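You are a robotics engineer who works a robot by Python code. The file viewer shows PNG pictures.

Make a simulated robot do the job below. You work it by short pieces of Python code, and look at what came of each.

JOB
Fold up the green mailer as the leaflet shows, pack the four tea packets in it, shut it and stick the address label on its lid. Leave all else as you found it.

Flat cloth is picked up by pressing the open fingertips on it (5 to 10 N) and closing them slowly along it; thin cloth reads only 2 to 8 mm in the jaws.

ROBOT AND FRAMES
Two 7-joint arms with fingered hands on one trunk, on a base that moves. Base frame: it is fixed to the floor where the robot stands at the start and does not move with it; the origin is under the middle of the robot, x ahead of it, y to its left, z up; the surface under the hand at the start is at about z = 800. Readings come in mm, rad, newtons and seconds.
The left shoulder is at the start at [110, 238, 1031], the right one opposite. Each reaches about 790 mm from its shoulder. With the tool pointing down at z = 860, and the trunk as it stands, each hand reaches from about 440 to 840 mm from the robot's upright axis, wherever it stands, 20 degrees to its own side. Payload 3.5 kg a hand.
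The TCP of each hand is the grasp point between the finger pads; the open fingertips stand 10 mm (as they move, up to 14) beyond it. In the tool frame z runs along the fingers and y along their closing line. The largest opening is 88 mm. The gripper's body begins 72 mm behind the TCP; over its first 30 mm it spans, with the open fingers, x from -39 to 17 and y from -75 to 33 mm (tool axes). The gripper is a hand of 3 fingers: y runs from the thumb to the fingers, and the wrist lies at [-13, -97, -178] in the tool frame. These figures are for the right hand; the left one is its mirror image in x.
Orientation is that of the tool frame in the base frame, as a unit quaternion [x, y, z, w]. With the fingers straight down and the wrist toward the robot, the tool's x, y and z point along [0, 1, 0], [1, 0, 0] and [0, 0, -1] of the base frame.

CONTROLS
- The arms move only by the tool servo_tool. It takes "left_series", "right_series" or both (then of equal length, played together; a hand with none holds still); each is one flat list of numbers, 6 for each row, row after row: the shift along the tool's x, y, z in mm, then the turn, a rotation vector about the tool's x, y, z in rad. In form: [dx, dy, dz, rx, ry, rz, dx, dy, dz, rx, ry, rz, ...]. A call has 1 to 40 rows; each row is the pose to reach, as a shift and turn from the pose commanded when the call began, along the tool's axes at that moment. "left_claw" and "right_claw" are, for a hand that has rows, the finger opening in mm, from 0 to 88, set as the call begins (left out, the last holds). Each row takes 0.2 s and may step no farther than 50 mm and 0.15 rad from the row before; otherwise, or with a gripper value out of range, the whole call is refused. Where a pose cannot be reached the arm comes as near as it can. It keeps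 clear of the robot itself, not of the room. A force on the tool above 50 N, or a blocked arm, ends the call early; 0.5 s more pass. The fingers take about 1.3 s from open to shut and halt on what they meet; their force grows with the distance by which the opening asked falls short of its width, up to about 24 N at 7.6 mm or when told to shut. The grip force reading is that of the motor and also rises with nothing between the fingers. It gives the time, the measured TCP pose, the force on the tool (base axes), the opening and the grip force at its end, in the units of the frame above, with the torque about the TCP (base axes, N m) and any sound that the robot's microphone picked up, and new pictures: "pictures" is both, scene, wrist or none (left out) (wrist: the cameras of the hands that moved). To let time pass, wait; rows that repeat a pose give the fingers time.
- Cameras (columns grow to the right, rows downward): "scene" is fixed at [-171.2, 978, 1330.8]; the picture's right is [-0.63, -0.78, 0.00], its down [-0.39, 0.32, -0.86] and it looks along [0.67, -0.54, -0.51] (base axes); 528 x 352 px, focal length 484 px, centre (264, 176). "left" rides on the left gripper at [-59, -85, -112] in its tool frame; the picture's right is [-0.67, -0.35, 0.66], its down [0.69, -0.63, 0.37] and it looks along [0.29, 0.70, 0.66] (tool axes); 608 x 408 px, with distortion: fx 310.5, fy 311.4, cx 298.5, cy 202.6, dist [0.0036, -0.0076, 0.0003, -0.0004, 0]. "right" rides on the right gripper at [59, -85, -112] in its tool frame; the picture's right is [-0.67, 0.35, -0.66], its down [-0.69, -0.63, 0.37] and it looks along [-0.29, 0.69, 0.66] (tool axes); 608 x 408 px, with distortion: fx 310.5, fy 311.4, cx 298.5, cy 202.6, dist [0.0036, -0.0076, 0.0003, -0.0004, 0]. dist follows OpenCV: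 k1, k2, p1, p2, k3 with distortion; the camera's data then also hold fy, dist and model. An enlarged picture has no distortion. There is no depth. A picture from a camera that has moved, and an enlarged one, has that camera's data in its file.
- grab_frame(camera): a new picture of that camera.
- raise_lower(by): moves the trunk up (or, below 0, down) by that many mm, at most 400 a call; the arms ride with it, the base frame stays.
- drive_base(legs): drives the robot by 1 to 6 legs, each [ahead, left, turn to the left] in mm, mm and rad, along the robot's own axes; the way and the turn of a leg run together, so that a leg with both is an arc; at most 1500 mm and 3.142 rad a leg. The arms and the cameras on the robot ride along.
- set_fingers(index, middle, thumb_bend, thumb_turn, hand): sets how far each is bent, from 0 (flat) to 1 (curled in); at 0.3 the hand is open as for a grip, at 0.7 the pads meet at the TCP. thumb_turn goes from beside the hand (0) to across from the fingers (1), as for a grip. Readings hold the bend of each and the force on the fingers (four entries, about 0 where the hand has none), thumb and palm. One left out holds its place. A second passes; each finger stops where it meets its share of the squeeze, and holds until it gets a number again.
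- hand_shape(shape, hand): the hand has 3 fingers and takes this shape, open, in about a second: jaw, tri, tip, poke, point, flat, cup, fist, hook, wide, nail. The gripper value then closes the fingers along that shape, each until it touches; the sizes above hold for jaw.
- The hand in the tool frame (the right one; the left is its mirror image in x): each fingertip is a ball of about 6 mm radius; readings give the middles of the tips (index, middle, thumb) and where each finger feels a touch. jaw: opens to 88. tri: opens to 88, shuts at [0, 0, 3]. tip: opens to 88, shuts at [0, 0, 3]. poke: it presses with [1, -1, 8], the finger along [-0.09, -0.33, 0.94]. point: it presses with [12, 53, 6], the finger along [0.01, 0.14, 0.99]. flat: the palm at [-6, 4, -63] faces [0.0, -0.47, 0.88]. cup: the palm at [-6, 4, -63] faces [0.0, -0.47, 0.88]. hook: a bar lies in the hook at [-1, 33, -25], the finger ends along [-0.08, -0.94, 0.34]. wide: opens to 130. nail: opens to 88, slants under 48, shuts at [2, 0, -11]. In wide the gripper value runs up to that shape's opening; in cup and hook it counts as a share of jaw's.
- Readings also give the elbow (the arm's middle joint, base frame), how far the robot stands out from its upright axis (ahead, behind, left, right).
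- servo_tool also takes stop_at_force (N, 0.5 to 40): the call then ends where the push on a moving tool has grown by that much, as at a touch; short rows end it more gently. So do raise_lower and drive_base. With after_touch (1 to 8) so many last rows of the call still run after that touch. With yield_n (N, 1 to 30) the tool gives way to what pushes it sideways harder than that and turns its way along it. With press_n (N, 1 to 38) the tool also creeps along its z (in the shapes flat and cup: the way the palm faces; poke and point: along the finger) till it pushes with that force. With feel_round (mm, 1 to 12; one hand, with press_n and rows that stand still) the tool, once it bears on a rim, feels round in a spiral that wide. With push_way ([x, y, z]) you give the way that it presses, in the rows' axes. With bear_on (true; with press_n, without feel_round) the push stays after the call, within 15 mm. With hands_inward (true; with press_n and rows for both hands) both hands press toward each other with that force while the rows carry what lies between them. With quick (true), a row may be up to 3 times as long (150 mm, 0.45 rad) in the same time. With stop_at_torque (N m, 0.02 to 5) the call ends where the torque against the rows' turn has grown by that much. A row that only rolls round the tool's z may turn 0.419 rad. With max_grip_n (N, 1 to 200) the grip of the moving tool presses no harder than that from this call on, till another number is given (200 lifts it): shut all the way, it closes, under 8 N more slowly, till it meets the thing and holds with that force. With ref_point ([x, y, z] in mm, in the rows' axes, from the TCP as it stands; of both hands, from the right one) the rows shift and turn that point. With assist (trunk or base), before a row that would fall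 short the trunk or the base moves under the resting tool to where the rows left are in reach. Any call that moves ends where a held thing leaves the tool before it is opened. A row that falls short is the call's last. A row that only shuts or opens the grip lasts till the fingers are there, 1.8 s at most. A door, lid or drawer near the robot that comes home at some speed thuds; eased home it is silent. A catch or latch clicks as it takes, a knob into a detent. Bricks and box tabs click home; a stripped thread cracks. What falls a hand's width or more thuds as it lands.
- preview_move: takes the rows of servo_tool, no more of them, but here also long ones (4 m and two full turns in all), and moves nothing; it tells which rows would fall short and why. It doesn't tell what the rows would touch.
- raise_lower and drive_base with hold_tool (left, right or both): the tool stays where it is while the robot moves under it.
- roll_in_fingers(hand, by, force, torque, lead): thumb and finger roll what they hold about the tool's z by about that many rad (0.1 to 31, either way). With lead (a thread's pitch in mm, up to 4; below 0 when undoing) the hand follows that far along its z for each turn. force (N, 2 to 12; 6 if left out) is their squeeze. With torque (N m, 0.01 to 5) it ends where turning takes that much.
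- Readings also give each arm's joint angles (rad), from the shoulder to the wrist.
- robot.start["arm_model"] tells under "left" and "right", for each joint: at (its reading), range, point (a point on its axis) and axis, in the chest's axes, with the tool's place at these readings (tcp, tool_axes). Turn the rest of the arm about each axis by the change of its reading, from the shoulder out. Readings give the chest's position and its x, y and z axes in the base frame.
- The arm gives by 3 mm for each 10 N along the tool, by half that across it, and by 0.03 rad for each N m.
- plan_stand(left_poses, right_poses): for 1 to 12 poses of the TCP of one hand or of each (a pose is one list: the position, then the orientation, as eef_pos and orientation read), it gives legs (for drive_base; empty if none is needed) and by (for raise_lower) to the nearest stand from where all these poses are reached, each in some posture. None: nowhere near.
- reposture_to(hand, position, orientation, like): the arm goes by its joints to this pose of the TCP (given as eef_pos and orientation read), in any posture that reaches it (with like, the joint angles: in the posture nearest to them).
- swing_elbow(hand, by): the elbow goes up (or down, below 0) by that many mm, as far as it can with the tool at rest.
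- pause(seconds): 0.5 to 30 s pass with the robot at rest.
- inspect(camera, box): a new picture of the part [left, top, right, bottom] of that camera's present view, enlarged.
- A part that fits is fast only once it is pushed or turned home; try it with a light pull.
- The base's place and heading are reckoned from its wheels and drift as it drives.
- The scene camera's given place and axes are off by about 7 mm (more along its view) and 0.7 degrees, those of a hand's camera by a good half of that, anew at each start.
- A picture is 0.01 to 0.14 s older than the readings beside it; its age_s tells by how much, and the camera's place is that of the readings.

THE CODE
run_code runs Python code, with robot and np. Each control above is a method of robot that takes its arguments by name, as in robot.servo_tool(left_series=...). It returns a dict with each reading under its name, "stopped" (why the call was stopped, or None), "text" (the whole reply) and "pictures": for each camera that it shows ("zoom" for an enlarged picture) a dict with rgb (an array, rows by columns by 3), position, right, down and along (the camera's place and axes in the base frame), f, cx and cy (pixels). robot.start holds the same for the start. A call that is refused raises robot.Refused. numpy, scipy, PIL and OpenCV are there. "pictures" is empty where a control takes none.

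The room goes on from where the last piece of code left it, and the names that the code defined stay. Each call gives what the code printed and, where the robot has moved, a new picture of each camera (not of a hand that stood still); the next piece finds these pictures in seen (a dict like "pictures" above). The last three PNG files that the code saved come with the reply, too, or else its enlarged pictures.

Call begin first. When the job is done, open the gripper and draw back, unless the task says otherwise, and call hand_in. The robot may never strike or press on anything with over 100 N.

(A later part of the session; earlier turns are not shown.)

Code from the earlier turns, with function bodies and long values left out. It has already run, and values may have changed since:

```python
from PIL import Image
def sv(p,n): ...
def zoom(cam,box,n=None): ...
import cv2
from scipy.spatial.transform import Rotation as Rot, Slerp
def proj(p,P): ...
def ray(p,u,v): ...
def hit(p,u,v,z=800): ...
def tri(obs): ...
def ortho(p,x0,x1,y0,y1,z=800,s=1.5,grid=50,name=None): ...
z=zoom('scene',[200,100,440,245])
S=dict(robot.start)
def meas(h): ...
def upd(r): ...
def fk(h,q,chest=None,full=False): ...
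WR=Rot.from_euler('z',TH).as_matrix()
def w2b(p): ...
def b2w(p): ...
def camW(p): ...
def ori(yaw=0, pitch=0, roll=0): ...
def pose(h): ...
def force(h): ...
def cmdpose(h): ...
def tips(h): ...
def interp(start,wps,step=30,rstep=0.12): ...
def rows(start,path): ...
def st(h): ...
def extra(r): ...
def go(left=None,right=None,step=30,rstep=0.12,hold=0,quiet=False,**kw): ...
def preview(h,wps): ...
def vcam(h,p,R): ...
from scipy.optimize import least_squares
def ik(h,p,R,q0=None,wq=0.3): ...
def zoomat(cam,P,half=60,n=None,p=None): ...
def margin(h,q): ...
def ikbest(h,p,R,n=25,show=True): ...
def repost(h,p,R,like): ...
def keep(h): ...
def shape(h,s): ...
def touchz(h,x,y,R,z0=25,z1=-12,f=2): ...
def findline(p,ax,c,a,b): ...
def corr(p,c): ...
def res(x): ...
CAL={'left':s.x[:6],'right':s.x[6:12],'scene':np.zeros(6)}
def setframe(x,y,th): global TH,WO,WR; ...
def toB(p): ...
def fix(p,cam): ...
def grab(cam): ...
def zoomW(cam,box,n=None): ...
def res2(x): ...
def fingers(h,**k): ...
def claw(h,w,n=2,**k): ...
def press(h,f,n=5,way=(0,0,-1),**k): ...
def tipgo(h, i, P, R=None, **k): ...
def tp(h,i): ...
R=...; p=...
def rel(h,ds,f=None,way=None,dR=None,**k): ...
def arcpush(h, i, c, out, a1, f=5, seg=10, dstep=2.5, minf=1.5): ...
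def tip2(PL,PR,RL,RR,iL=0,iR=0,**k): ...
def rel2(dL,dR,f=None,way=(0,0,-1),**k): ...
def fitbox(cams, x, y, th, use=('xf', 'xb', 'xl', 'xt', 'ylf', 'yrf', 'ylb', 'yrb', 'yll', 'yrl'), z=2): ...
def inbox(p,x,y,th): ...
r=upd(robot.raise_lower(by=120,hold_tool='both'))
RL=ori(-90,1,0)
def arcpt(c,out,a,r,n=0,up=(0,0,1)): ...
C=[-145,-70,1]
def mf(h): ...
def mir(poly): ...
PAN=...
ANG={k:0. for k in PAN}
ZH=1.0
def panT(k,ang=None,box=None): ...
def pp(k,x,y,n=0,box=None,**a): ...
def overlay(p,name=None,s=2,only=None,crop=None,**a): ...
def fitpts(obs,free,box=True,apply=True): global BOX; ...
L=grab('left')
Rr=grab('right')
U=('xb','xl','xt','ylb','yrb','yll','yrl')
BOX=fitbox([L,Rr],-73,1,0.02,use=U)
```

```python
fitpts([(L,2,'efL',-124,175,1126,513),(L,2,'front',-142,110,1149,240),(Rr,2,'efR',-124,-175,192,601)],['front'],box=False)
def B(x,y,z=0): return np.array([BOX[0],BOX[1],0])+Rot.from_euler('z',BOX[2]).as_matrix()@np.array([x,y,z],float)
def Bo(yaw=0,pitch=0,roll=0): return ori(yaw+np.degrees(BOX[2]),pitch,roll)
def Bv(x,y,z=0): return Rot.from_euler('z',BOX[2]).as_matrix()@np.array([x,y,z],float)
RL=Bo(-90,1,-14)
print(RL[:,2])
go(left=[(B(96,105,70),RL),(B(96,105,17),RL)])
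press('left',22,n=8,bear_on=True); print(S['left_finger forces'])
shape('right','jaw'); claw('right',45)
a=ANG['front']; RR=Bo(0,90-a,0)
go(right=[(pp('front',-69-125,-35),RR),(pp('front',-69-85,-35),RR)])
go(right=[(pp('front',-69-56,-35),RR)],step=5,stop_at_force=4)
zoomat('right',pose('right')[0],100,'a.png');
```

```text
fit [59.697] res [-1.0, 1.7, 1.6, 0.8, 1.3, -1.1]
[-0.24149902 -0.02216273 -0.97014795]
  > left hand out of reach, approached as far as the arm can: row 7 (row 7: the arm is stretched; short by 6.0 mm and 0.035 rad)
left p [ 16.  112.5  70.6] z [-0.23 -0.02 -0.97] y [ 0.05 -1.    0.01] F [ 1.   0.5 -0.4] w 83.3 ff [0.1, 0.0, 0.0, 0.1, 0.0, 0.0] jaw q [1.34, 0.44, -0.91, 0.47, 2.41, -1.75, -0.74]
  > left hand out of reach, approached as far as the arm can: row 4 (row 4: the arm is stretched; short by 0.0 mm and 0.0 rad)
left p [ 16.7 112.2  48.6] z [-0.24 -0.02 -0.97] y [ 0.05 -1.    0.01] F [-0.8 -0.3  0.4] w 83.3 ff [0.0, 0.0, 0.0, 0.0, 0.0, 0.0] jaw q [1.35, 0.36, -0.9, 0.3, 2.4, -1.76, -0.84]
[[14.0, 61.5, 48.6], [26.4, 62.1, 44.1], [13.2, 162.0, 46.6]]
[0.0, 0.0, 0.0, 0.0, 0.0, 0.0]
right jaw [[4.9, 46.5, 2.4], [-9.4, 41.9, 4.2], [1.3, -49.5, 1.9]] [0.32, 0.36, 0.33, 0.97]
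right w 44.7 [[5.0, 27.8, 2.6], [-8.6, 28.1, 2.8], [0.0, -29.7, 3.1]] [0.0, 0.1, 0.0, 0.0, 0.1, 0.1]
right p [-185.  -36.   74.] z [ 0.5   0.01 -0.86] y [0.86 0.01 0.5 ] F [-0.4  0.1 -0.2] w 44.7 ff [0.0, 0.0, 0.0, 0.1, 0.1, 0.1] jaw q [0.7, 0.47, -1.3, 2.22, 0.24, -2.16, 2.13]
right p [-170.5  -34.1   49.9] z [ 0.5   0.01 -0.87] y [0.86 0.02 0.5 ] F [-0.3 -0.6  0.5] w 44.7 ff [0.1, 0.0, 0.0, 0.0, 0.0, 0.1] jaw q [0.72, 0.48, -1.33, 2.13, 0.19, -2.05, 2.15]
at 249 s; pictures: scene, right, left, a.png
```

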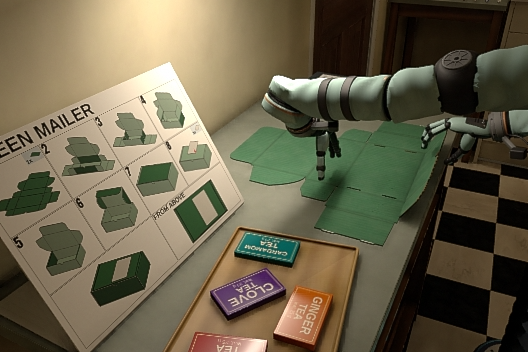

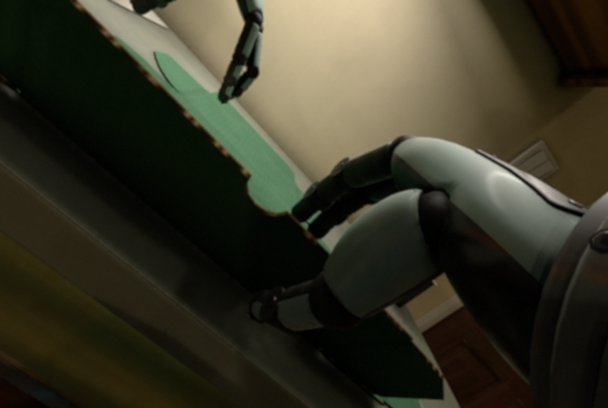

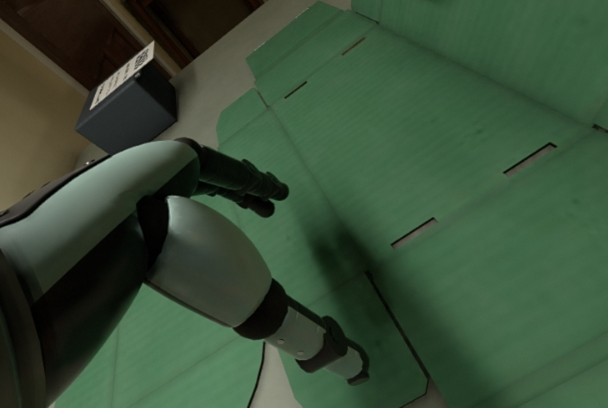

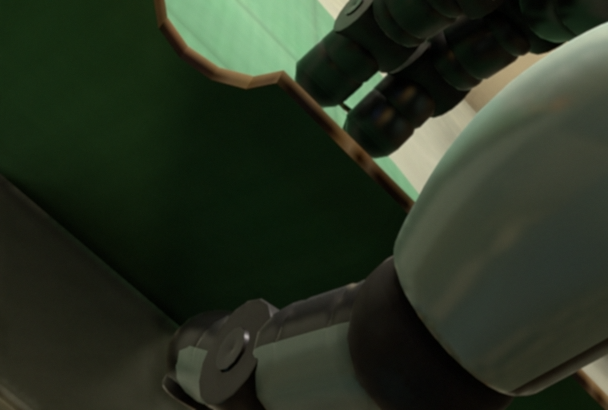

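```python
_extra=extra
class Halt(Exception): pass
def extra(r):
    _extra(r)
    if 'out of reach' in r['text']: raise Halt('out of reach')
r=upd(robot.raise_lower(by=-70,hold_tool='both')); extra(r); st('left');st('right'); print(S['chest position'])
RL=Bo(-84,1,-12)
print(ik('left',B(96,105,12),RL))
go(left=[(B(96,105,40),RL),(B(96,105,17),RL)])
press('left',22,n=8,bear_on=True); print(S['left_finger forces'])
```

```text
> left hand out of reach, approached as far as the arm can: row 1
Traceback (most recent call last):
  File "code37", line 6, in <module>
    r=upd(robot.raise_lower(by=-70,hold_tool='both')); extra(r); st('left');st('right'); print(S['chest position'])
                                                       ~~~~~^^^
  File "code37", line 5, in extra
    if 'out of reach' in r['text']: raise Halt('out of reach')
                                    ^^^^^^^^^^^^^^^^^^^^^^^^^^
Halt: out of reach
at 249 s; pictures: scene
```

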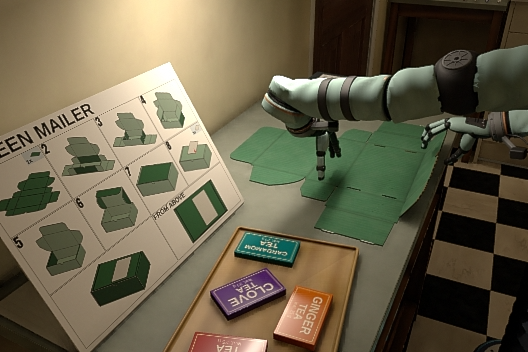

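```python
print(r['text'][:300])
go(left=(B(70,105,70),Bo(-80,0,0)))
r=upd(robot.raise_lower(by=-70,hold_tool='both')); extra(r); st('left');st('right'); print(S['chest position'])
RL=Bo(-84,1,-12)
print(ik('left',B(96,105,12),RL))
```

```text
t: 249.4
left_eef_pos: [411.2, 326.6, 849.1]
left_orientation: [0.968, 0.221, -0.114, 0.031]
left_wrist_force: [0.7, 0.2, -0.3]
left_still pressing with: 22
left_wrist_torque: [-0.01, 0.0, -0.02]
left_gripper_width: 83.3
left_finger_force: 0.1
left_shape: jaw
left_bend: [0.3, 0.3, 0.34, 0.97]
left_f
left p [ -8.8 106.3  70.4] z [-0. -0. -1.] y [ 0.19 -0.98  0.  ] F [ 0.1 -1.   0.3] w 83.3 ff [0.1, 0.1, 0.1, 0.0, 0.0, 0.0] jaw q [1.1, 0.73, -0.9, 1.27, 1.99, -1.28, -0.46]
left p [ -9.3 106.5  71. ] z [ 0. -0. -1.] y [ 0.19 -0.98  0.  ] F [-0.3  1.2 -0.3] w 83.3 ff [0.1, 0.0, 0.1, 0.0, 0.0, 0.0] jaw q [1.23, 0.89, -0.85, 1.52, 2.05, -1.36, -0.24]
right p [-170.3  -33.9   48.6] z [ 0.5   0.01 -0.86] y [0.86 0.02 0.5 ] F [-0.1  0.   0.3] w 44.7 ff [0.1, 0.0, 0.0, 0.0, 0.0, 0.1] jaw q [0.74, 0.4, -1.16, 2.36, 0.33, -2.33, 2.02]
[-58.8, -2.2, 1092.9]
(array([ 1.27879797,  0.62794279, -0.83270559,  0.92014344,  2.27868614,
       -1.61919784, -0.50855226]), np.float64(0.001233915046855345))
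at 253 s; pictures: scene, left
```

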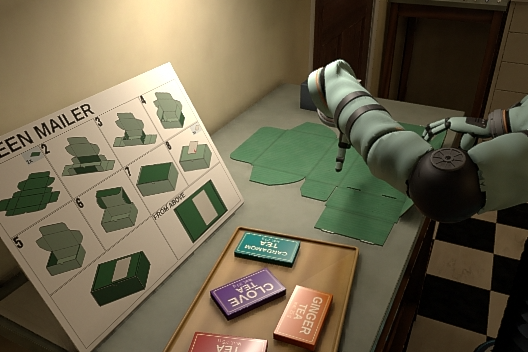

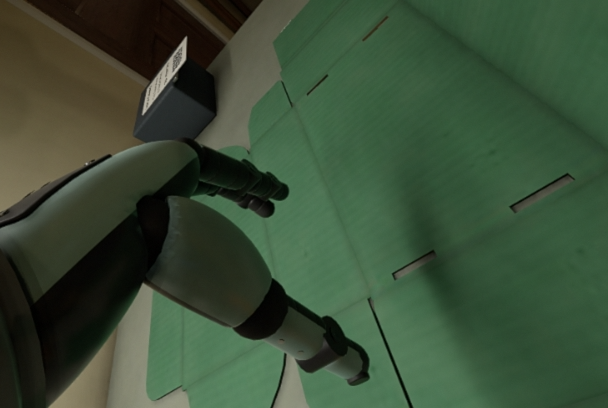

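```python
go(left=[(B(98,105,40),RL),(B(98,105,17),RL)])
press('left',22,n=8,bear_on=True); print(S['left_finger forces'])
claw('right',0,n=3); st('right')
def rotabout(ps,c,axis,deg):
    Rr_=Rot.from_rotvec(np.radians(deg)*np.array(axis,float)).as_matrix()
    return (np.array(c)+Rr_@(ps[0]-np.array(c)),Rr_@ps[1])
G0=pose('right'); Cb=B(69,0,1); AXb=Bv(0,1,0)
for a0,a1 in((0,15),(15,30)):
    go(right=[rotabout(G0,Cb,AXb,a) for a in np.arange(a0+3,a1+.1,3)],hold=2); print(mf('right'),S['left_finger forces'],force('left'))
```

```text
left p [ 20.9 108.4  16.9] z [-0.21 -0.05 -0.98] y [ 0.12 -0.99  0.02] F [-0.2  0.4 -0.2] w 83.3 ff [0.1, 0.1, 0.0, 0.0, 0.0, 0.0] jaw q [1.29, 0.66, -0.87, 0.96, 2.31, -1.6, -0.5]
left p [ 22.  108.2  13. ] z [-0.19 -0.08 -0.98] y [ 0.13 -0.99  0.05] F [-0.6  6.5 22.5] w 81.1 ff [0.0, 20.4, 0.0, 0.0, 2.6, 0.1] jaw q [1.27, 0.64, -0.85, 0.93, 2.3, -1.58, -0.54]
[[23.3, 57.5, 14.9], [35.1, 58.9, 11.1], [14.2, 158.6, 9.4]]
[0.0, 20.4, 0.0, 0.0, 2.6, 0.1]
right w 0.0 [[6.5, 3.9, 1.6], [-10.5, 4.2, 2.6], [0.2, -6.1, 2.4]] [12.4, 9.9, 0.0, 0.0, 22.2, 0.0]
right p [-170.3  -35.4   50.9] z [ 0.5   0.01 -0.86] y [0.86 0.02 0.5 ] F [-0.9  2.5  0.5] w 0.0 ff [12.4, 9.9, 0.0, 0.0, 22.2, 0.0] jaw q [0.75, 0.41, -1.16, 2.35, 0.33, -2.31, 2.02]
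right p [-152.2  -35.    90.5] z [ 0.26  0.   -0.96] y [0.96 0.03 0.26] F [ 0.   0.9 -1.3] w 0.0 ff [12.2, 9.2, 0.0, 0.0, 21.6, 0.0] jaw q [0.7, 0.13, -0.73, 2.33, 0.75, -2.58, 1.78]
[ 0.5 -0.6 -1.8] [0.1, 16.4, 0.0, 0.1, 6.0, 0.0] [-2.6910169   3.64121244 22.6       ]
right p [-123.1  -34.9  127.7] z [ 0.  0. -1.] y [1.   0.02 0.  ] F [ 0.4  0.6 -3.3] w 0.0 ff [11.9, 10.3, 0.0, 0.0, 21.5, 0.0] jaw q [1.58, 0.72, -1.16, 2.17, 1.66, -2.16, 2.4]
[ 0.4 -0.6 -3. ] [0.0, 16.4, 0.0, 0.0, 4.1, 0.1] [-0.59911476  2.4271509  20.1       ]
at 264 s; pictures: scene, right, left
```

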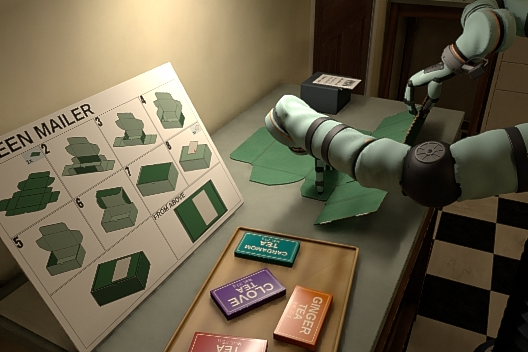

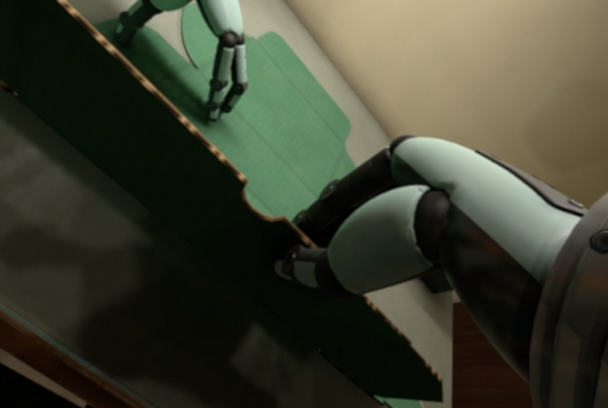

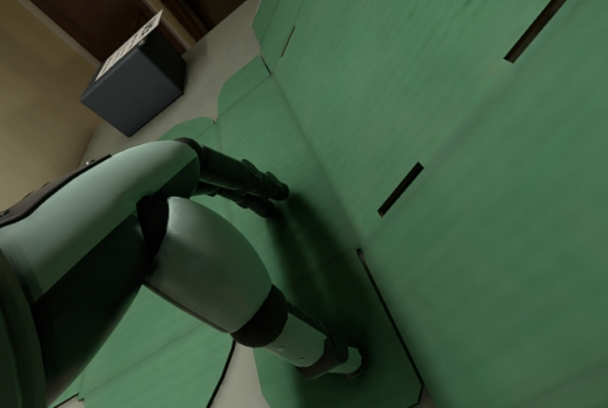

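```python
for a0,a1 in((30,48),(48,60),(60,69)):
    go(right=[rotabout(G0,Cb,AXb,a) for a in np.arange(a0+3,a1+.1,3)],hold=2); print(a1,mf('right'),S['left_finger forces'],np.round(force('left'),1))
    if np.linalg.norm(mf('right'))>6: break
```

```text
right p [-78.5 -32.8 155.8] z [-0.3  -0.01 -0.95] y [ 0.95  0.02 -0.3 ] F [-0.1 -0.6 -1.5] w 0.0 ff [11.1, 10.6, 0.0, 0.0, 21.6, 0.0] jaw q [1.65, 0.68, -1.05, 1.76, 1.96, -2.1, 2.04]
48 [-0.6 -1.1 -2. ] [0.1, 15.0, 0.1, 0.0, 7.6, 0.1] [-0.9  0.8 22.2]
right p [-42.7 -32.3 170.8] z [-0.5  -0.02 -0.87] y [ 0.87  0.01 -0.5 ] F [ 0.  -2.3 -1.9] w 0.0 ff [10.8, 11.2, 0.0, 0.0, 21.7, 0.0] jaw q [1.72, 0.58, -1.04, 1.36, 2.17, -2.16, 1.84]
60 [-0.5 -1.  -2.1] [0.1, 16.4, 0.1, 0.0, 5.4, 0.0] [ 0.2  2.2 21.8]
right p [-18.4 -32.4 173.1] z [-0.62 -0.02 -0.78] y [ 0.78  0.02 -0.63] F [-0.6  0.1 -0.1] w 0.0 ff [10.7, 10.9, 0.0, 0.0, 21.9, 0.0] jaw q [1.78, 0.46, -1.05, 1.0, 2.31, -2.26, 1.68]
69 [-1.   1.5 -1.6] [0.0, 16.4, 0.0, 0.0, 5.5, 0.0] [ 0.5  2.1 21.6]
at 271 s; pictures: scene, right
```

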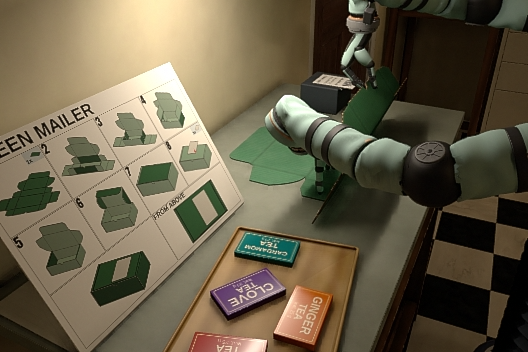

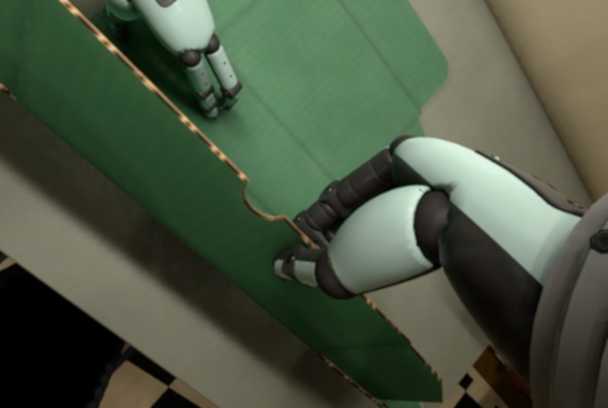

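```python
for i in range(3):
    upd(robot.pause(seconds=3)); print(np.round(force('right'),2),S['right_wrist_torque'])
for a in (60,50,42,36):
    go(right=[rotabout(G0,Cb,AXb,a+3),rotabout(G0,Cb,AXb,a)],hold=4,step=12,quiet=True); print(a,mf('right'),S['right_wrist_torque'])
```

```text
[-0.89  2.01 -1.1 ] [0.08, 0.02, 0.0]
[-0.89 -0.06 -1.  ] [0.0, -0.03, 0.0]
[-1.43  0.72 -0.5 ] [0.05, 0.01, 0.0]
60 [-0.4 -1.3 -0.5] [0.01, -0.02, 0.01]
50 [ 0.1 -1.9 -0.6] [0.02, -0.01, 0.05]
42 [ 0.2 -1.5  0.1] [0.05, -0.04, 0.02]
36 [-0.1 -2.1  0.8] [0.02, 0.0, 0.03]
at 289 s; pictures: scene, right
```

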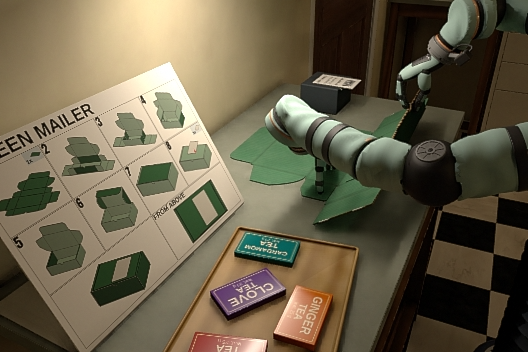

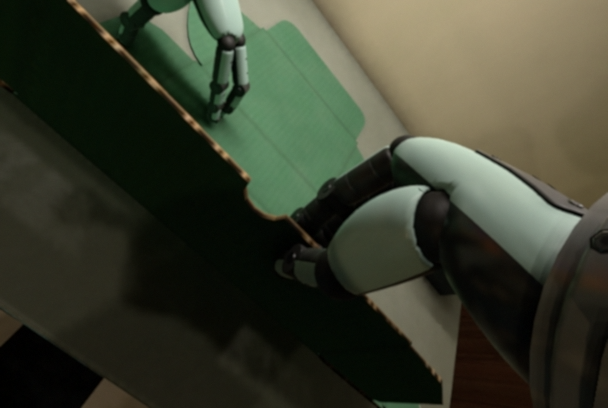

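```python
go(right=[rotabout(G0,Cb,AXb,39)],quiet=True)
go(left=[(pose('left')[0]+[4,0,30],RL),(B(105,125,130),Bo(-75,0,-5)),(B(60,200,210),Bo(-60,0,0)),(B(-20,230,200),Bo(-50,0,0))])
go(right=[rotabout(G0,Cb,AXb,a) for a in np.arange(36,-.1,-3)],hold=2); print(mf('right'))
claw('right',45,n=3)
p,R=pose('right'); go(right=[(p-R[:,2]*45,R),(B(-90,-140,150),Bo(30,0,0)),(B(-50,-190,150),Bo(35,0,0))])
go(left=(B(-20,210,150),Bo(-45,0,0)))
ANG['back']=38
L=grab('left');Rr=grab('right'); overlay(L,'a.png');overlay(Rr,'b.png');
```

```text
left p [-97.6 228.9 200. ] z [-0.01  0.02 -1.  ] y [ 0.66 -0.75 -0.02] F [-0.1 -0.5  0.4] w 80.0 ff [0.0, 0.1, 0.0, 0.0, 0.0, 0.1] jaw q [1.24, 1.58, -0.74, 2.07, 2.13, -1.27, 0.37]
right p [-172.5  -35.2   49.9] z [ 0.5   0.01 -0.86] y [0.86 0.02 0.5 ] F [-0.9 -0.4  2.4] w 0.0 ff [11.9, 11.5, 0.1, 0.0, 23.1, 0.0] jaw q [1.29, 0.53, -1.56, 2.38, 1.12, -2.82, 3.03]
[-0.3 -0.6  2.3]
right w 43.9 [[4.4, 28.1, 2.9], [-9.2, 27.8, 2.7], [-0.2, -29.0, 2.9]] [0.1, 0.1, 0.0, 0.1, 0.1, 0.0]
  > right hand out of reach, approached as far as the arm can: row 3 (row 3: joint 4 at its end (1 is at the shoulder); short by 8.0 mm and 0.052 rad)
Traceback (most recent call last):
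  File "code42", line 5, in <module>
    p,R=pose('right'); go(right=[(p-R[:,2]*45,R),(B(-90,-140,150),Bo(30,0,0)),(B(-50,-190,150),Bo(35,0,0))])
                       ~~^^^^^^^^^^^^^^^^^^^^^^^^^^^^^^^^^^^^^^^^^^^^^^^^^^^^^^^^^^^^^^^^^^^^^^^^^^^^^^^^^^^
  File "code6", line 60, in go
    r=upd(robot.servo_tool(**a,**kw)); extra(r); i+=m
                                       ~~~~~^^^
  File "code37", line 5, in extra
    if 'out of reach' in r['text']: raise Halt('out of reach')
                                    ^^^^^^^^^^^^^^^^^^^^^^^^^^
Halt: out of reach
at 301 s; pictures: scene, right, left
```

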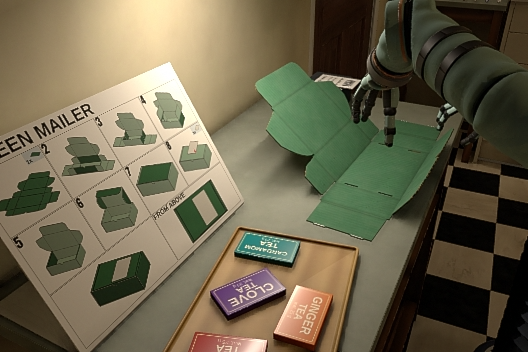

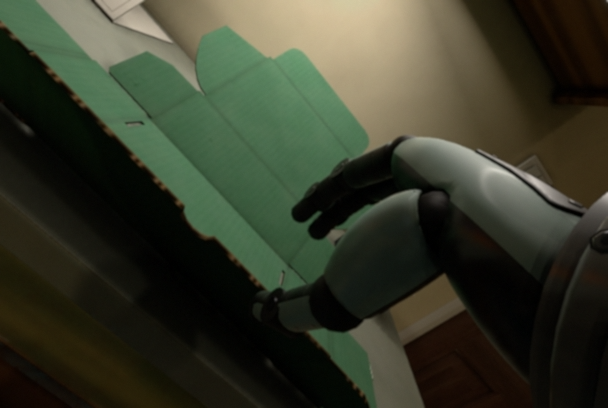

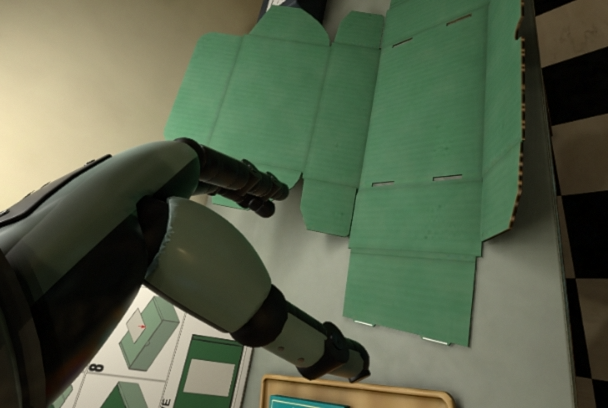

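```python
st('right'); print(tips('right'))
p,R=pose('right'); go(right=[(p+[0,0,30],Bo(5,18,0)),(B(-90,-100,150),Bo(30,0,0)),(B(-50,-190,150),Bo(35,0,0))])
go(left=(B(-20,210,150),Bo(-45,0,0)))
ANG['back']=38
L=grab('left');Rr=grab('right'); overlay(L,'a.png');overlay(Rr,'b.png');
```

```text
right p [-193.5  -43.9   93.8] z [ 0.47  0.02 -0.89] y [0.88 0.06 0.47] F [0.1 0.1 0.4] w 43.8 ff [0.0, 0.0, 0.0, 0.1, 0.0, 0.0] jaw q [0.62, 0.25, -0.99, 2.52, 0.38, -2.46, 1.76]
[[-167.62161399  -37.70460694  104.24589184]
 [-167.14793244  -51.29911708  104.48024171]
 [-217.76165629  -45.77049046   77.74140768]]
  > right hand out of reach, approached as far as the arm can: row 1 (row 1: the arm would meet the robot's body; short by 4.0 mm and 0.017 rad)
Traceback (most recent call last):
  File "code43", line 2, in <module>
    p,R=pose('right'); go(right=[(p+[0,0,30],Bo(5,18,0)),(B(-90,-100,150),Bo(30,0,0)),(B(-50,-190,150),Bo(35,0,0))])
                       ~~^^^^^^^^^^^^^^^^^^^^^^^^^^^^^^^^^^^^^^^^^^^^^^^^^^^^^^^^^^^^^^^^^^^^^^^^^^^^^^^^^^^^^^^^^^^
  File "code6", line 60, in go
    r=upd(robot.servo_tool(**a,**kw)); extra(r); i+=m
                                       ~~~~~^^^
  File "code37", line 5, in extra
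    if 'out of reach' in r['text']: raise Halt('out of reach')
                                    ^^^^^^^^^^^^^^^^^^^^^^^^^^
Halt: out of reach
at 304 s; pictures: scene, right
```

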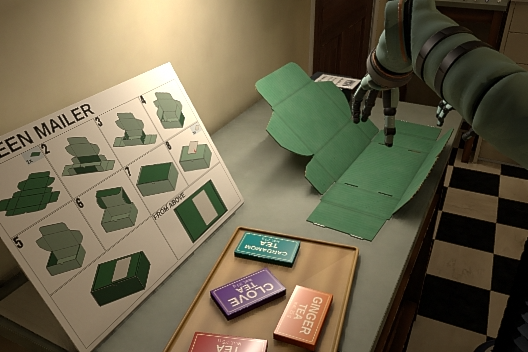

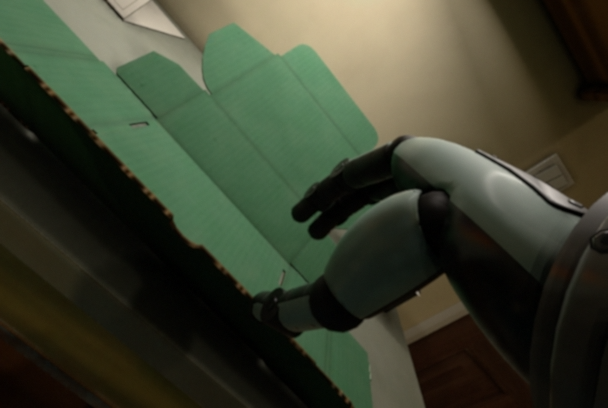

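```python
st('right'); print(b2w(S['right_elbow']))
r=upd(robot.swing_elbow(hand='right',by=90)); extra(r); st('right'); print(b2w(S['right_elbow']))
p,R=pose('right'); go(right=[(p+[15,-10,20],Bo(8,15,0)),(B(-70,-100,150),Bo(30,0,0)),(B(-50,-190,150),Bo(35,0,0))])
go(left=(B(-20,210,150),Bo(-45,0,0)))
ANG['back']=38
L=grab('left');Rr=grab('right'); overlay(L,'a.png');overlay(Rr,'b.png');
```

```text
right p [-192.5  -43.6  105.3] z [ 0.41  0.02 -0.91] y [0.91 0.07 0.41] F [1.1 0.3 0.5] w 44.3 ff [0.0, 0.0, 0.0, 0.0, 0.1, 0.1] jaw q [0.33, -0.09, -0.79, 2.52, 0.05, -2.13, 1.08]
[-453.2601856  -193.00452989  -10.        ]
  > right hand out of reach, approached as far as the arm can: row 1
Traceback (most recent call last):
  File "code44", line 2, in <module>
    r=upd(robot.swing_elbow(hand='right',by=90)); extra(r); st('right'); print(b2w(S['right_elbow']))
                                                  ~~~~~^^^
  File "code37", line 5, in extra
    if 'out of reach' in r['text']: raise Halt('out of reach')
                                    ^^^^^^^^^^^^^^^^^^^^^^^^^^
Halt: out of reach
at 307 s; pictures: scene
```

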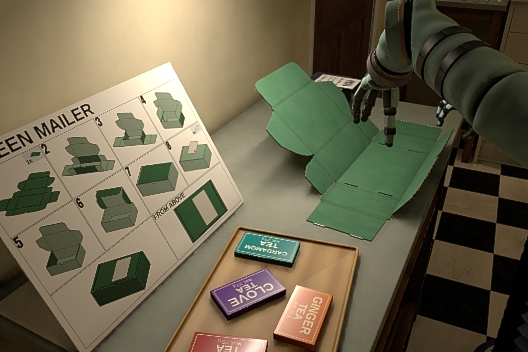

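```python
st('right')
p,R=pose('right'); go(right=[(p+[35,0,5],R),(p+[70,-10,15],Bo(5,12,0))])
r=upd(robot.swing_elbow(hand='right',by=170)); extra(r); st('right'); print(b2w(S['right_elbow']))
go(right=[(B(-50,-100,150),Bo(30,0,0)),(B(-50,-190,150),Bo(35,0,0))])
go(left=(B(-20,210,150),Bo(-45,0,0)))
ANG['back']=38
L=grab('left');Rr=grab('right'); overlay(L,'a.png');overlay(Rr,'b.png');
```

```text
right p [-192.4  -43.3  105.1] z [ 0.41  0.02 -0.91] y [0.91 0.07 0.41] F [-0.5 -0.8  0.3] w 44.3 ff [0.0, 0.0, 0.0, 0.1, 0.0, 0.1] jaw q [0.34, -0.09, -0.8, 2.52, 0.04, -2.13, 1.09]
right p [-122.1  -56.   119.5] z [ 0.21  0.03 -0.98] y [0.97 0.11 0.21] F [-0.2 -0.6  0.7] w 44.3 ff [0.0, 0.1, 0.0, 0.1, 0.1, 0.0] jaw q [0.63, -0.2, -0.37, 2.31, 0.57, -2.45, 1.13]
right p [-121.8  -55.7  119. ] z [ 0.21  0.03 -0.98] y [0.97 0.11 0.21] F [ 0.9  0.3 -0.7] w 44.3 ff [0.1, 0.0, 0.0, 0.0, 0.1, 0.0] jaw q [1.24, 0.68, -0.95, 2.34, 1.34, -2.34, 2.24]
[-229.62822231 -356.39313107  187.        ]
right p [-119.9 -189.6  151.4] z [ 0.  0. -1.] y [0.81 0.59 0.  ] F [ 0.2  0.  -0.3] w 44.3 ff [0.0, 0.0, 0.0, 0.0, 0.0, 0.0] jaw q [0.9, 1.1, -0.33, 2.26, 1.77, -1.76, 1.01]
left p [-97.9 211.2 150.3] z [-0.    0.01 -1.  ] y [ 0.72 -0.69 -0.  ] F [-0.2  0.5 -0.2] w 80.0 ff [0.0, 0.0, 0.0, 0.0, 0.1, 0.0] jaw q [1.15, 1.53, -0.79, 2.17, 1.86, -1.13, 0.54]
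at 316 s; pictures: scene, right, left, a.png, b.png
```

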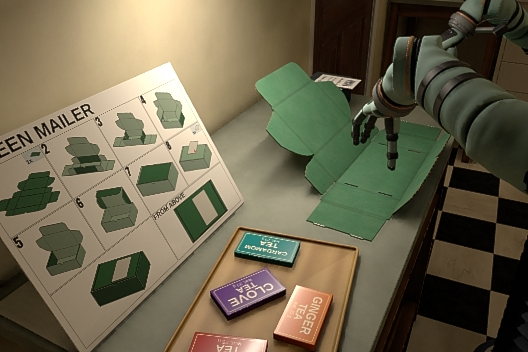

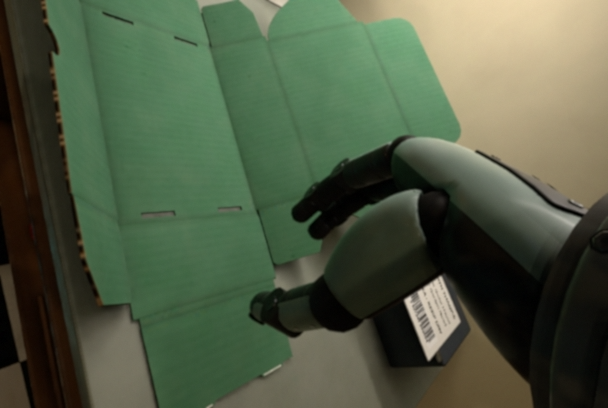

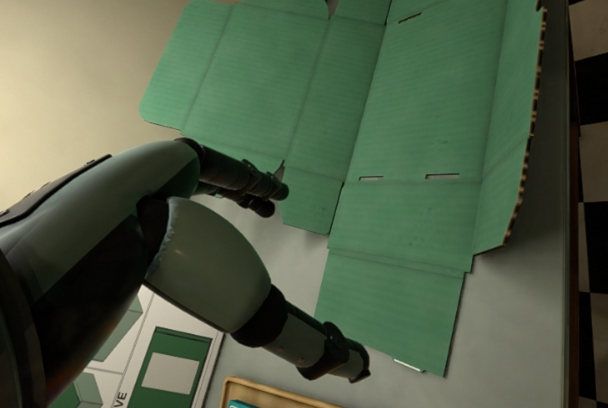

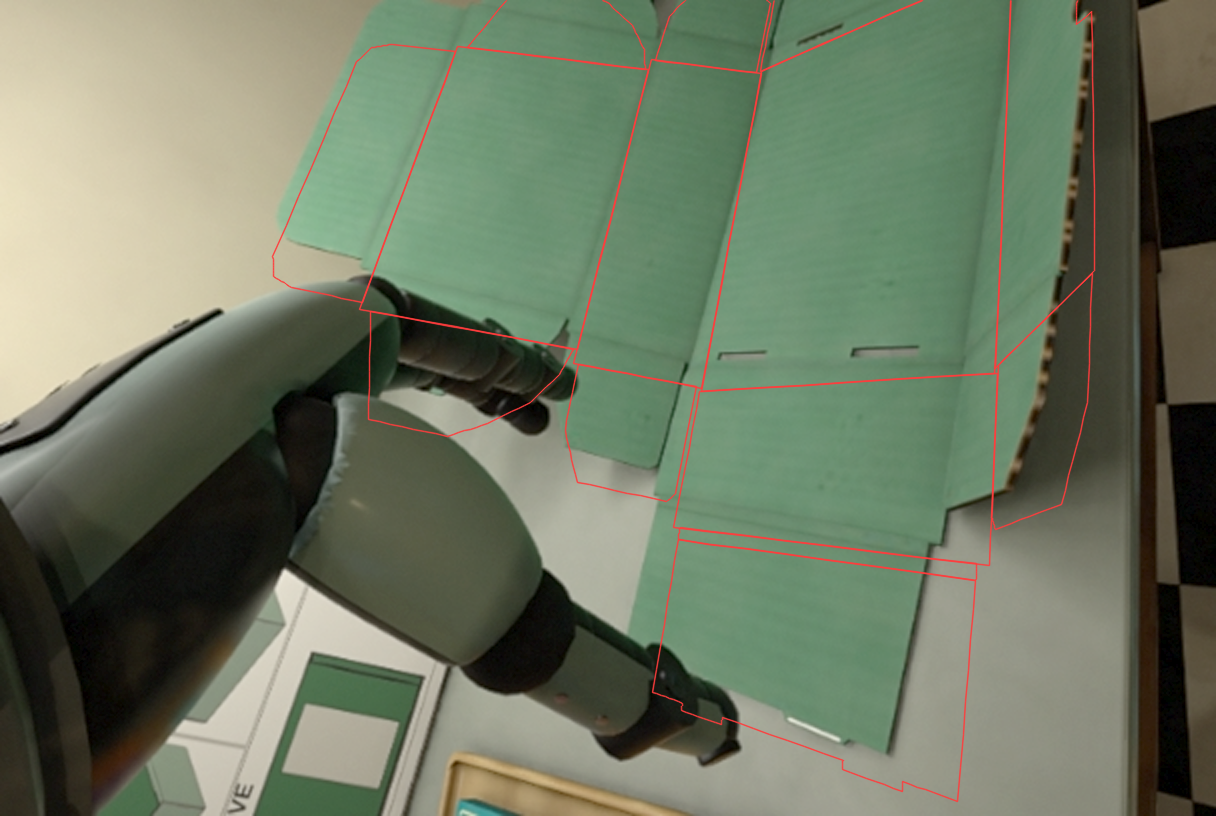

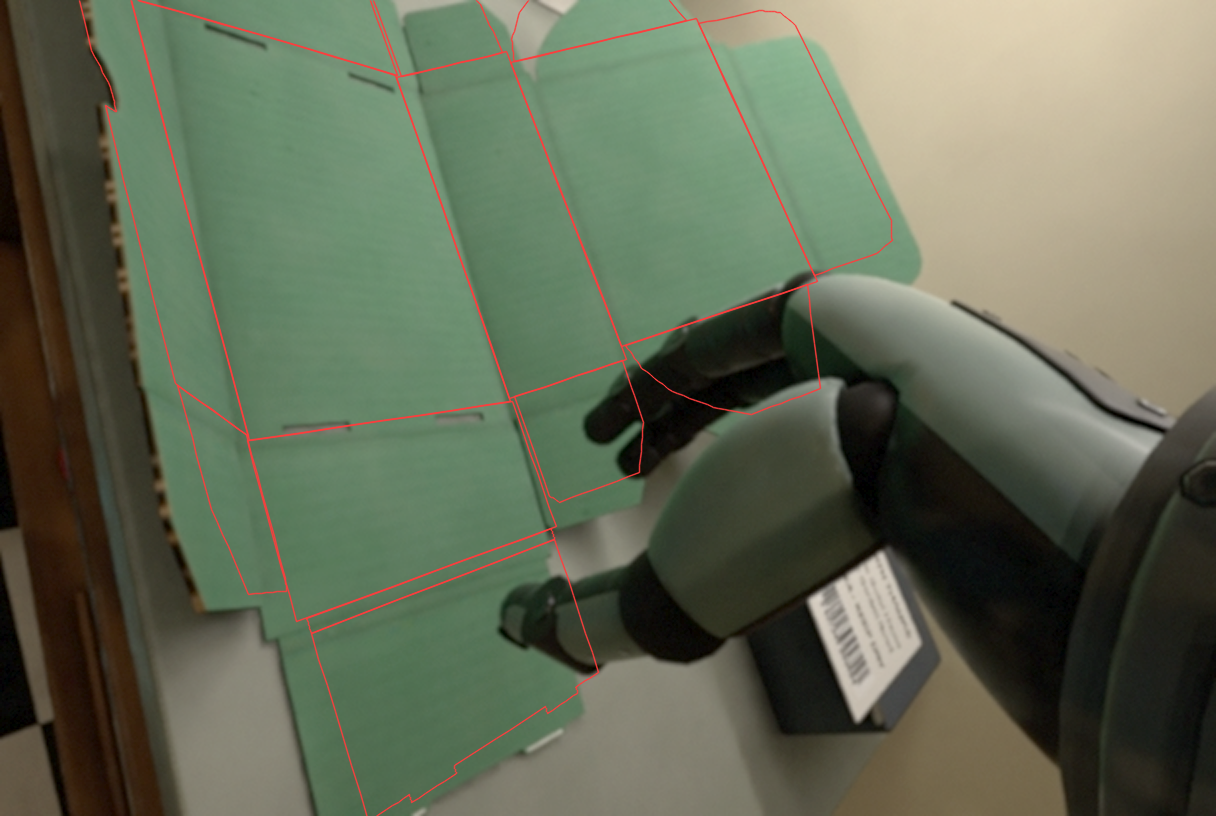

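```python
fitpts([(L,2,'iL',-64,265,889,752),(L,2,'sL',-70,187,941,545),(L,2,'sL',70,187,655,493),(L,2,'efL',-124,175,1008,489),(L,2,'lid',275.2,101.5,360,266),(L,2,'ebL',124,175,566,446),
(Rr,2,'sR',-70,-187,266,641),(Rr,2,'iR',64,-265,583,711),(Rr,2,'efR',-124,-175,197,611),(Rr,2,'lid',275.2,101.5,722,44)],['front','back','lid'])
# label printer position from two views
Sc=grab('scene')
ob=[]
CAL['scene']=np.zeros(6); zs=fix(z,'scene'); 
shape('right','flat'); upd(robot.pause(seconds=0.5)); print(S['right_fingertips'])
ortho(Rr,20,260,-400,-160,z=0,s=3,name='a.png',grid=20); ortho(Rr,20,260,-400,-160,z=70,s=3,name='b.png',grid=20); zoomat('scene',pose('right')[0]+[0,0,40],70,'c.png');
```

```text
fit [-71.545, -8.303, -0.054, 56.599, 40.99, -0.784] res [-0.5, 3.0, -0.8, 0.3, -0.2, 1.0, 0.2, 2.0, 0.5, -0.9, -0.6, 0.3, 0.3, 1.3, 0.3, 2.1, 1.4, 2.5, -0.2, 0.3]
right flat [[9.8, 76.1, -16.0], [-9.8, 87.1, -14.7], [40.3, 44.1, -36.8]] [0.06, 0.02, 0.34, 0.21]
[[10.0, 81.0, -21.5], [-9.0, 89.3, -16.1], [33.5, 48.2, -39.3]]
at 320 s; pictures: scene, right, a.png, b.png, c.png
```

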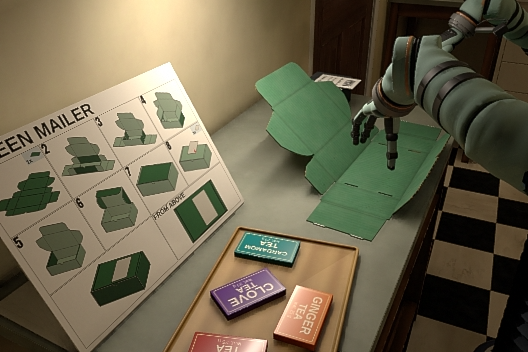

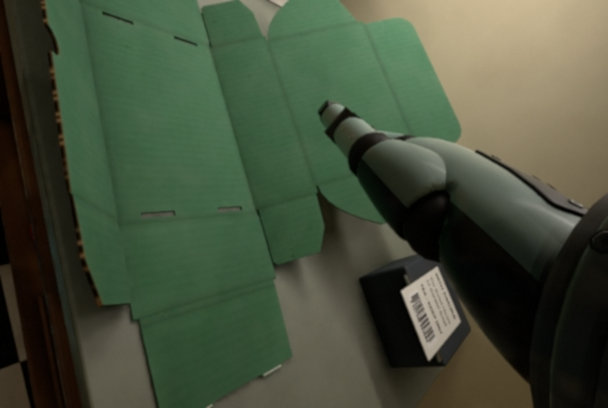

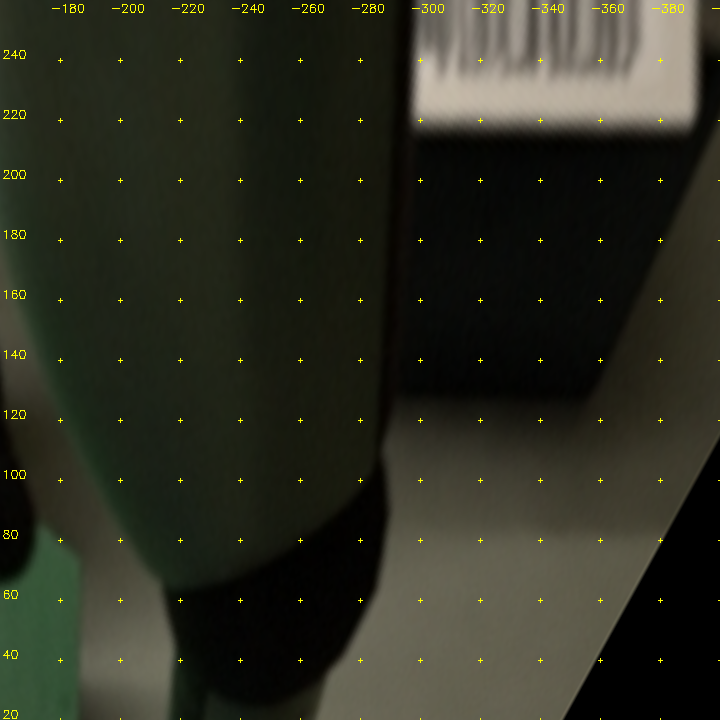

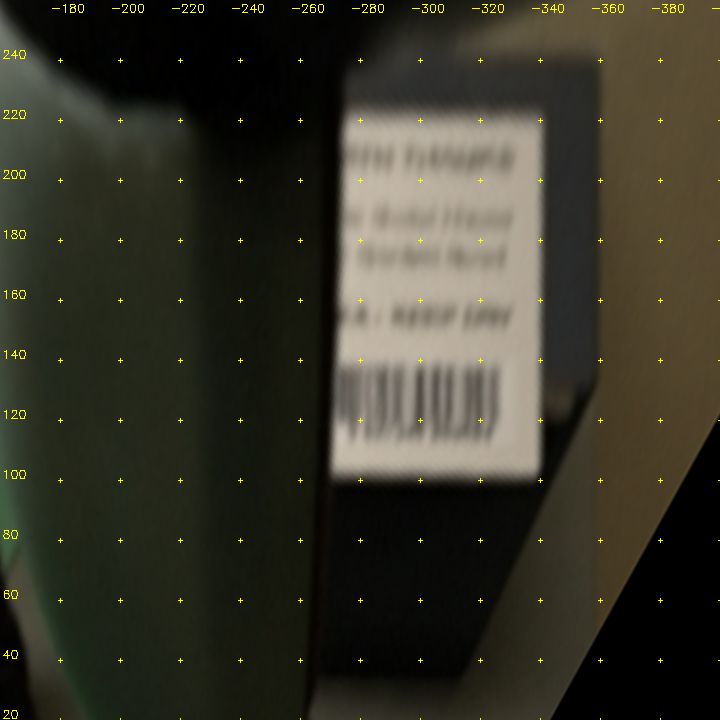

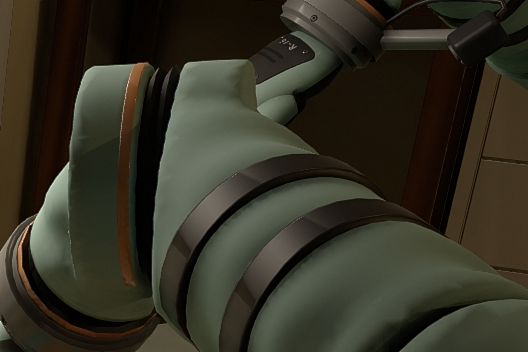

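```python
def settle(h,n=2):
    upd(robot.servo_tool(**{h+'_series':[0]*6*n}))
shape('right','point'); shape('left','point'); upd(robot.pause(seconds=0.8)); print(S['left_fingertips'],S['right_fingertips'])
RL=ori(-35,0,0); RR=ori(35,0,0)
tip2([[0,205,100],[22,203,40],[22,203,10]],[[0,-220,100],[10,-220,40],[10,-220,10]],RL,RR)
rel2([[0,0,0]]*7,[[0,0,0]]*7,2.5); tp('left',0);tp('right',0)
def dragto(xl,xr,n=24):
    a=xl-tips('left')[0][0]; b=xr-tips('right')[0][0]
    rel2([[a*i/n,0,0] for i in range(1,n+1)],[[b*i/n,0,0] for i in range(1,n+1)],2.5); tp('left',0);tp('right',0)
dragto(-73,-73)
rel2([[3,0,0],[3,0,15],[0,0,50]],[[3,0,0],[3,0,15],[0,0,50]])
go(left=([-120,215,150],ori(-50,0,0)),right=([-120,-215,150],ori(50,0,0)))
BOX=np.array([-142,-8,0.])
L=grab('left');Rr=grab('right'); overlay(L,'a.png');overlay(Rr,'b.png');
```

```text
right point [[12.4, 54.3, -0.5], [-9.1, -7.3, -42.7], [16.3, 28.5, -23.5]] [0.27, 0.96, 0.97, 0.61]
left point [[-11.2, 51.3, 1.7], [8.4, -5.9, -45.8], [-15.5, 28.9, -22.2]] [0.28, 0.98, 1.0, 0.58]
[[-11.4, 49.3, 2.1], [7.5, -5.6, -48.2], [-15.1, 25.9, -22.2]] [[11.3, 52.5, 0.3], [-7.9, -6.5, -48.1], [15.0, 26.3, -23.4]]
left p [-11.5 240.8  12.5] z [ 0.01  0.   -1.  ] y [ 0.82 -0.57  0.01] F [ 0.   0.9 -0.3] w 0.0 ff [0.0, 0.0, 0.0, 0.0, 0.0, 0.0] point q [0.98, 1.24, -0.9, 1.78, 1.49, -0.94, 0.44]
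right p [ -27.1 -258.    10.8] z [ 0. -0. -1.] y [0.82 0.57 0.  ] F [ 0.5 -1.   0.3] w 80.4 ff [0.0, 0.0, 0.0, 0.0, 0.0, 0.1] point q [0.66, 0.85, -0.28, 1.78, 1.44, -1.48, 0.36]
left tip [ 23.7 205.1   5.1] F [-0.3 -0.3  0. ] ff [0.7, 0.0, 0.0, 0.0, 0.1, 0.1] touch [[-10.7, 51.4, 7.4], None, None]
right tip [   9.1 -219.     4.2] F [-0.5  0.   1.6] ff [1.2, 0.0, 0.0, 0.0, 0.0, 0.0] touch [[11.0, 53.1, 3.7], None, None]
left tip [-71.4 200.5   3.5] F [1.  0.1 2.2] ff [2.8, 0.0, 0.0, 0.0, 0.0, 0.0] touch [[-11.7, 52.7, 4.4], None, None]
right tip [ -71.8 -219.3    3.1] F [1.1 1.1 0.5] ff [1.6, 0.0, 0.0, 0.0, 0.1, 0.0] touch [[11.6, 52.3, 3.8], None, None]
left p [-119.   214.9  147.8] z [-0.01 -0.   -1.  ] y [ 0.65 -0.76 -0.  ] F [-0.9  0.3  1. ] w 0.0 ff [0.1, 0.0, 0.1, 0.0, 0.0, 0.0] point q [1.07, 1.58, -0.74, 2.2, 1.95, -1.09, 0.37]
right p [-118.4 -213.4  151.2] z [ 0. -0. -1.] y [ 0.64  0.77 -0.  ] F [-0.4  0.2  0.3] w 0.1 ff [0.1, 0.0, 0.1, 0.0, 0.0, 0.0] point q [0.83, 1.15, -0.26, 2.17, 1.93, -1.66, 0.6]
at 338 s; pictures: scene, right, left, a.png, b.png
```

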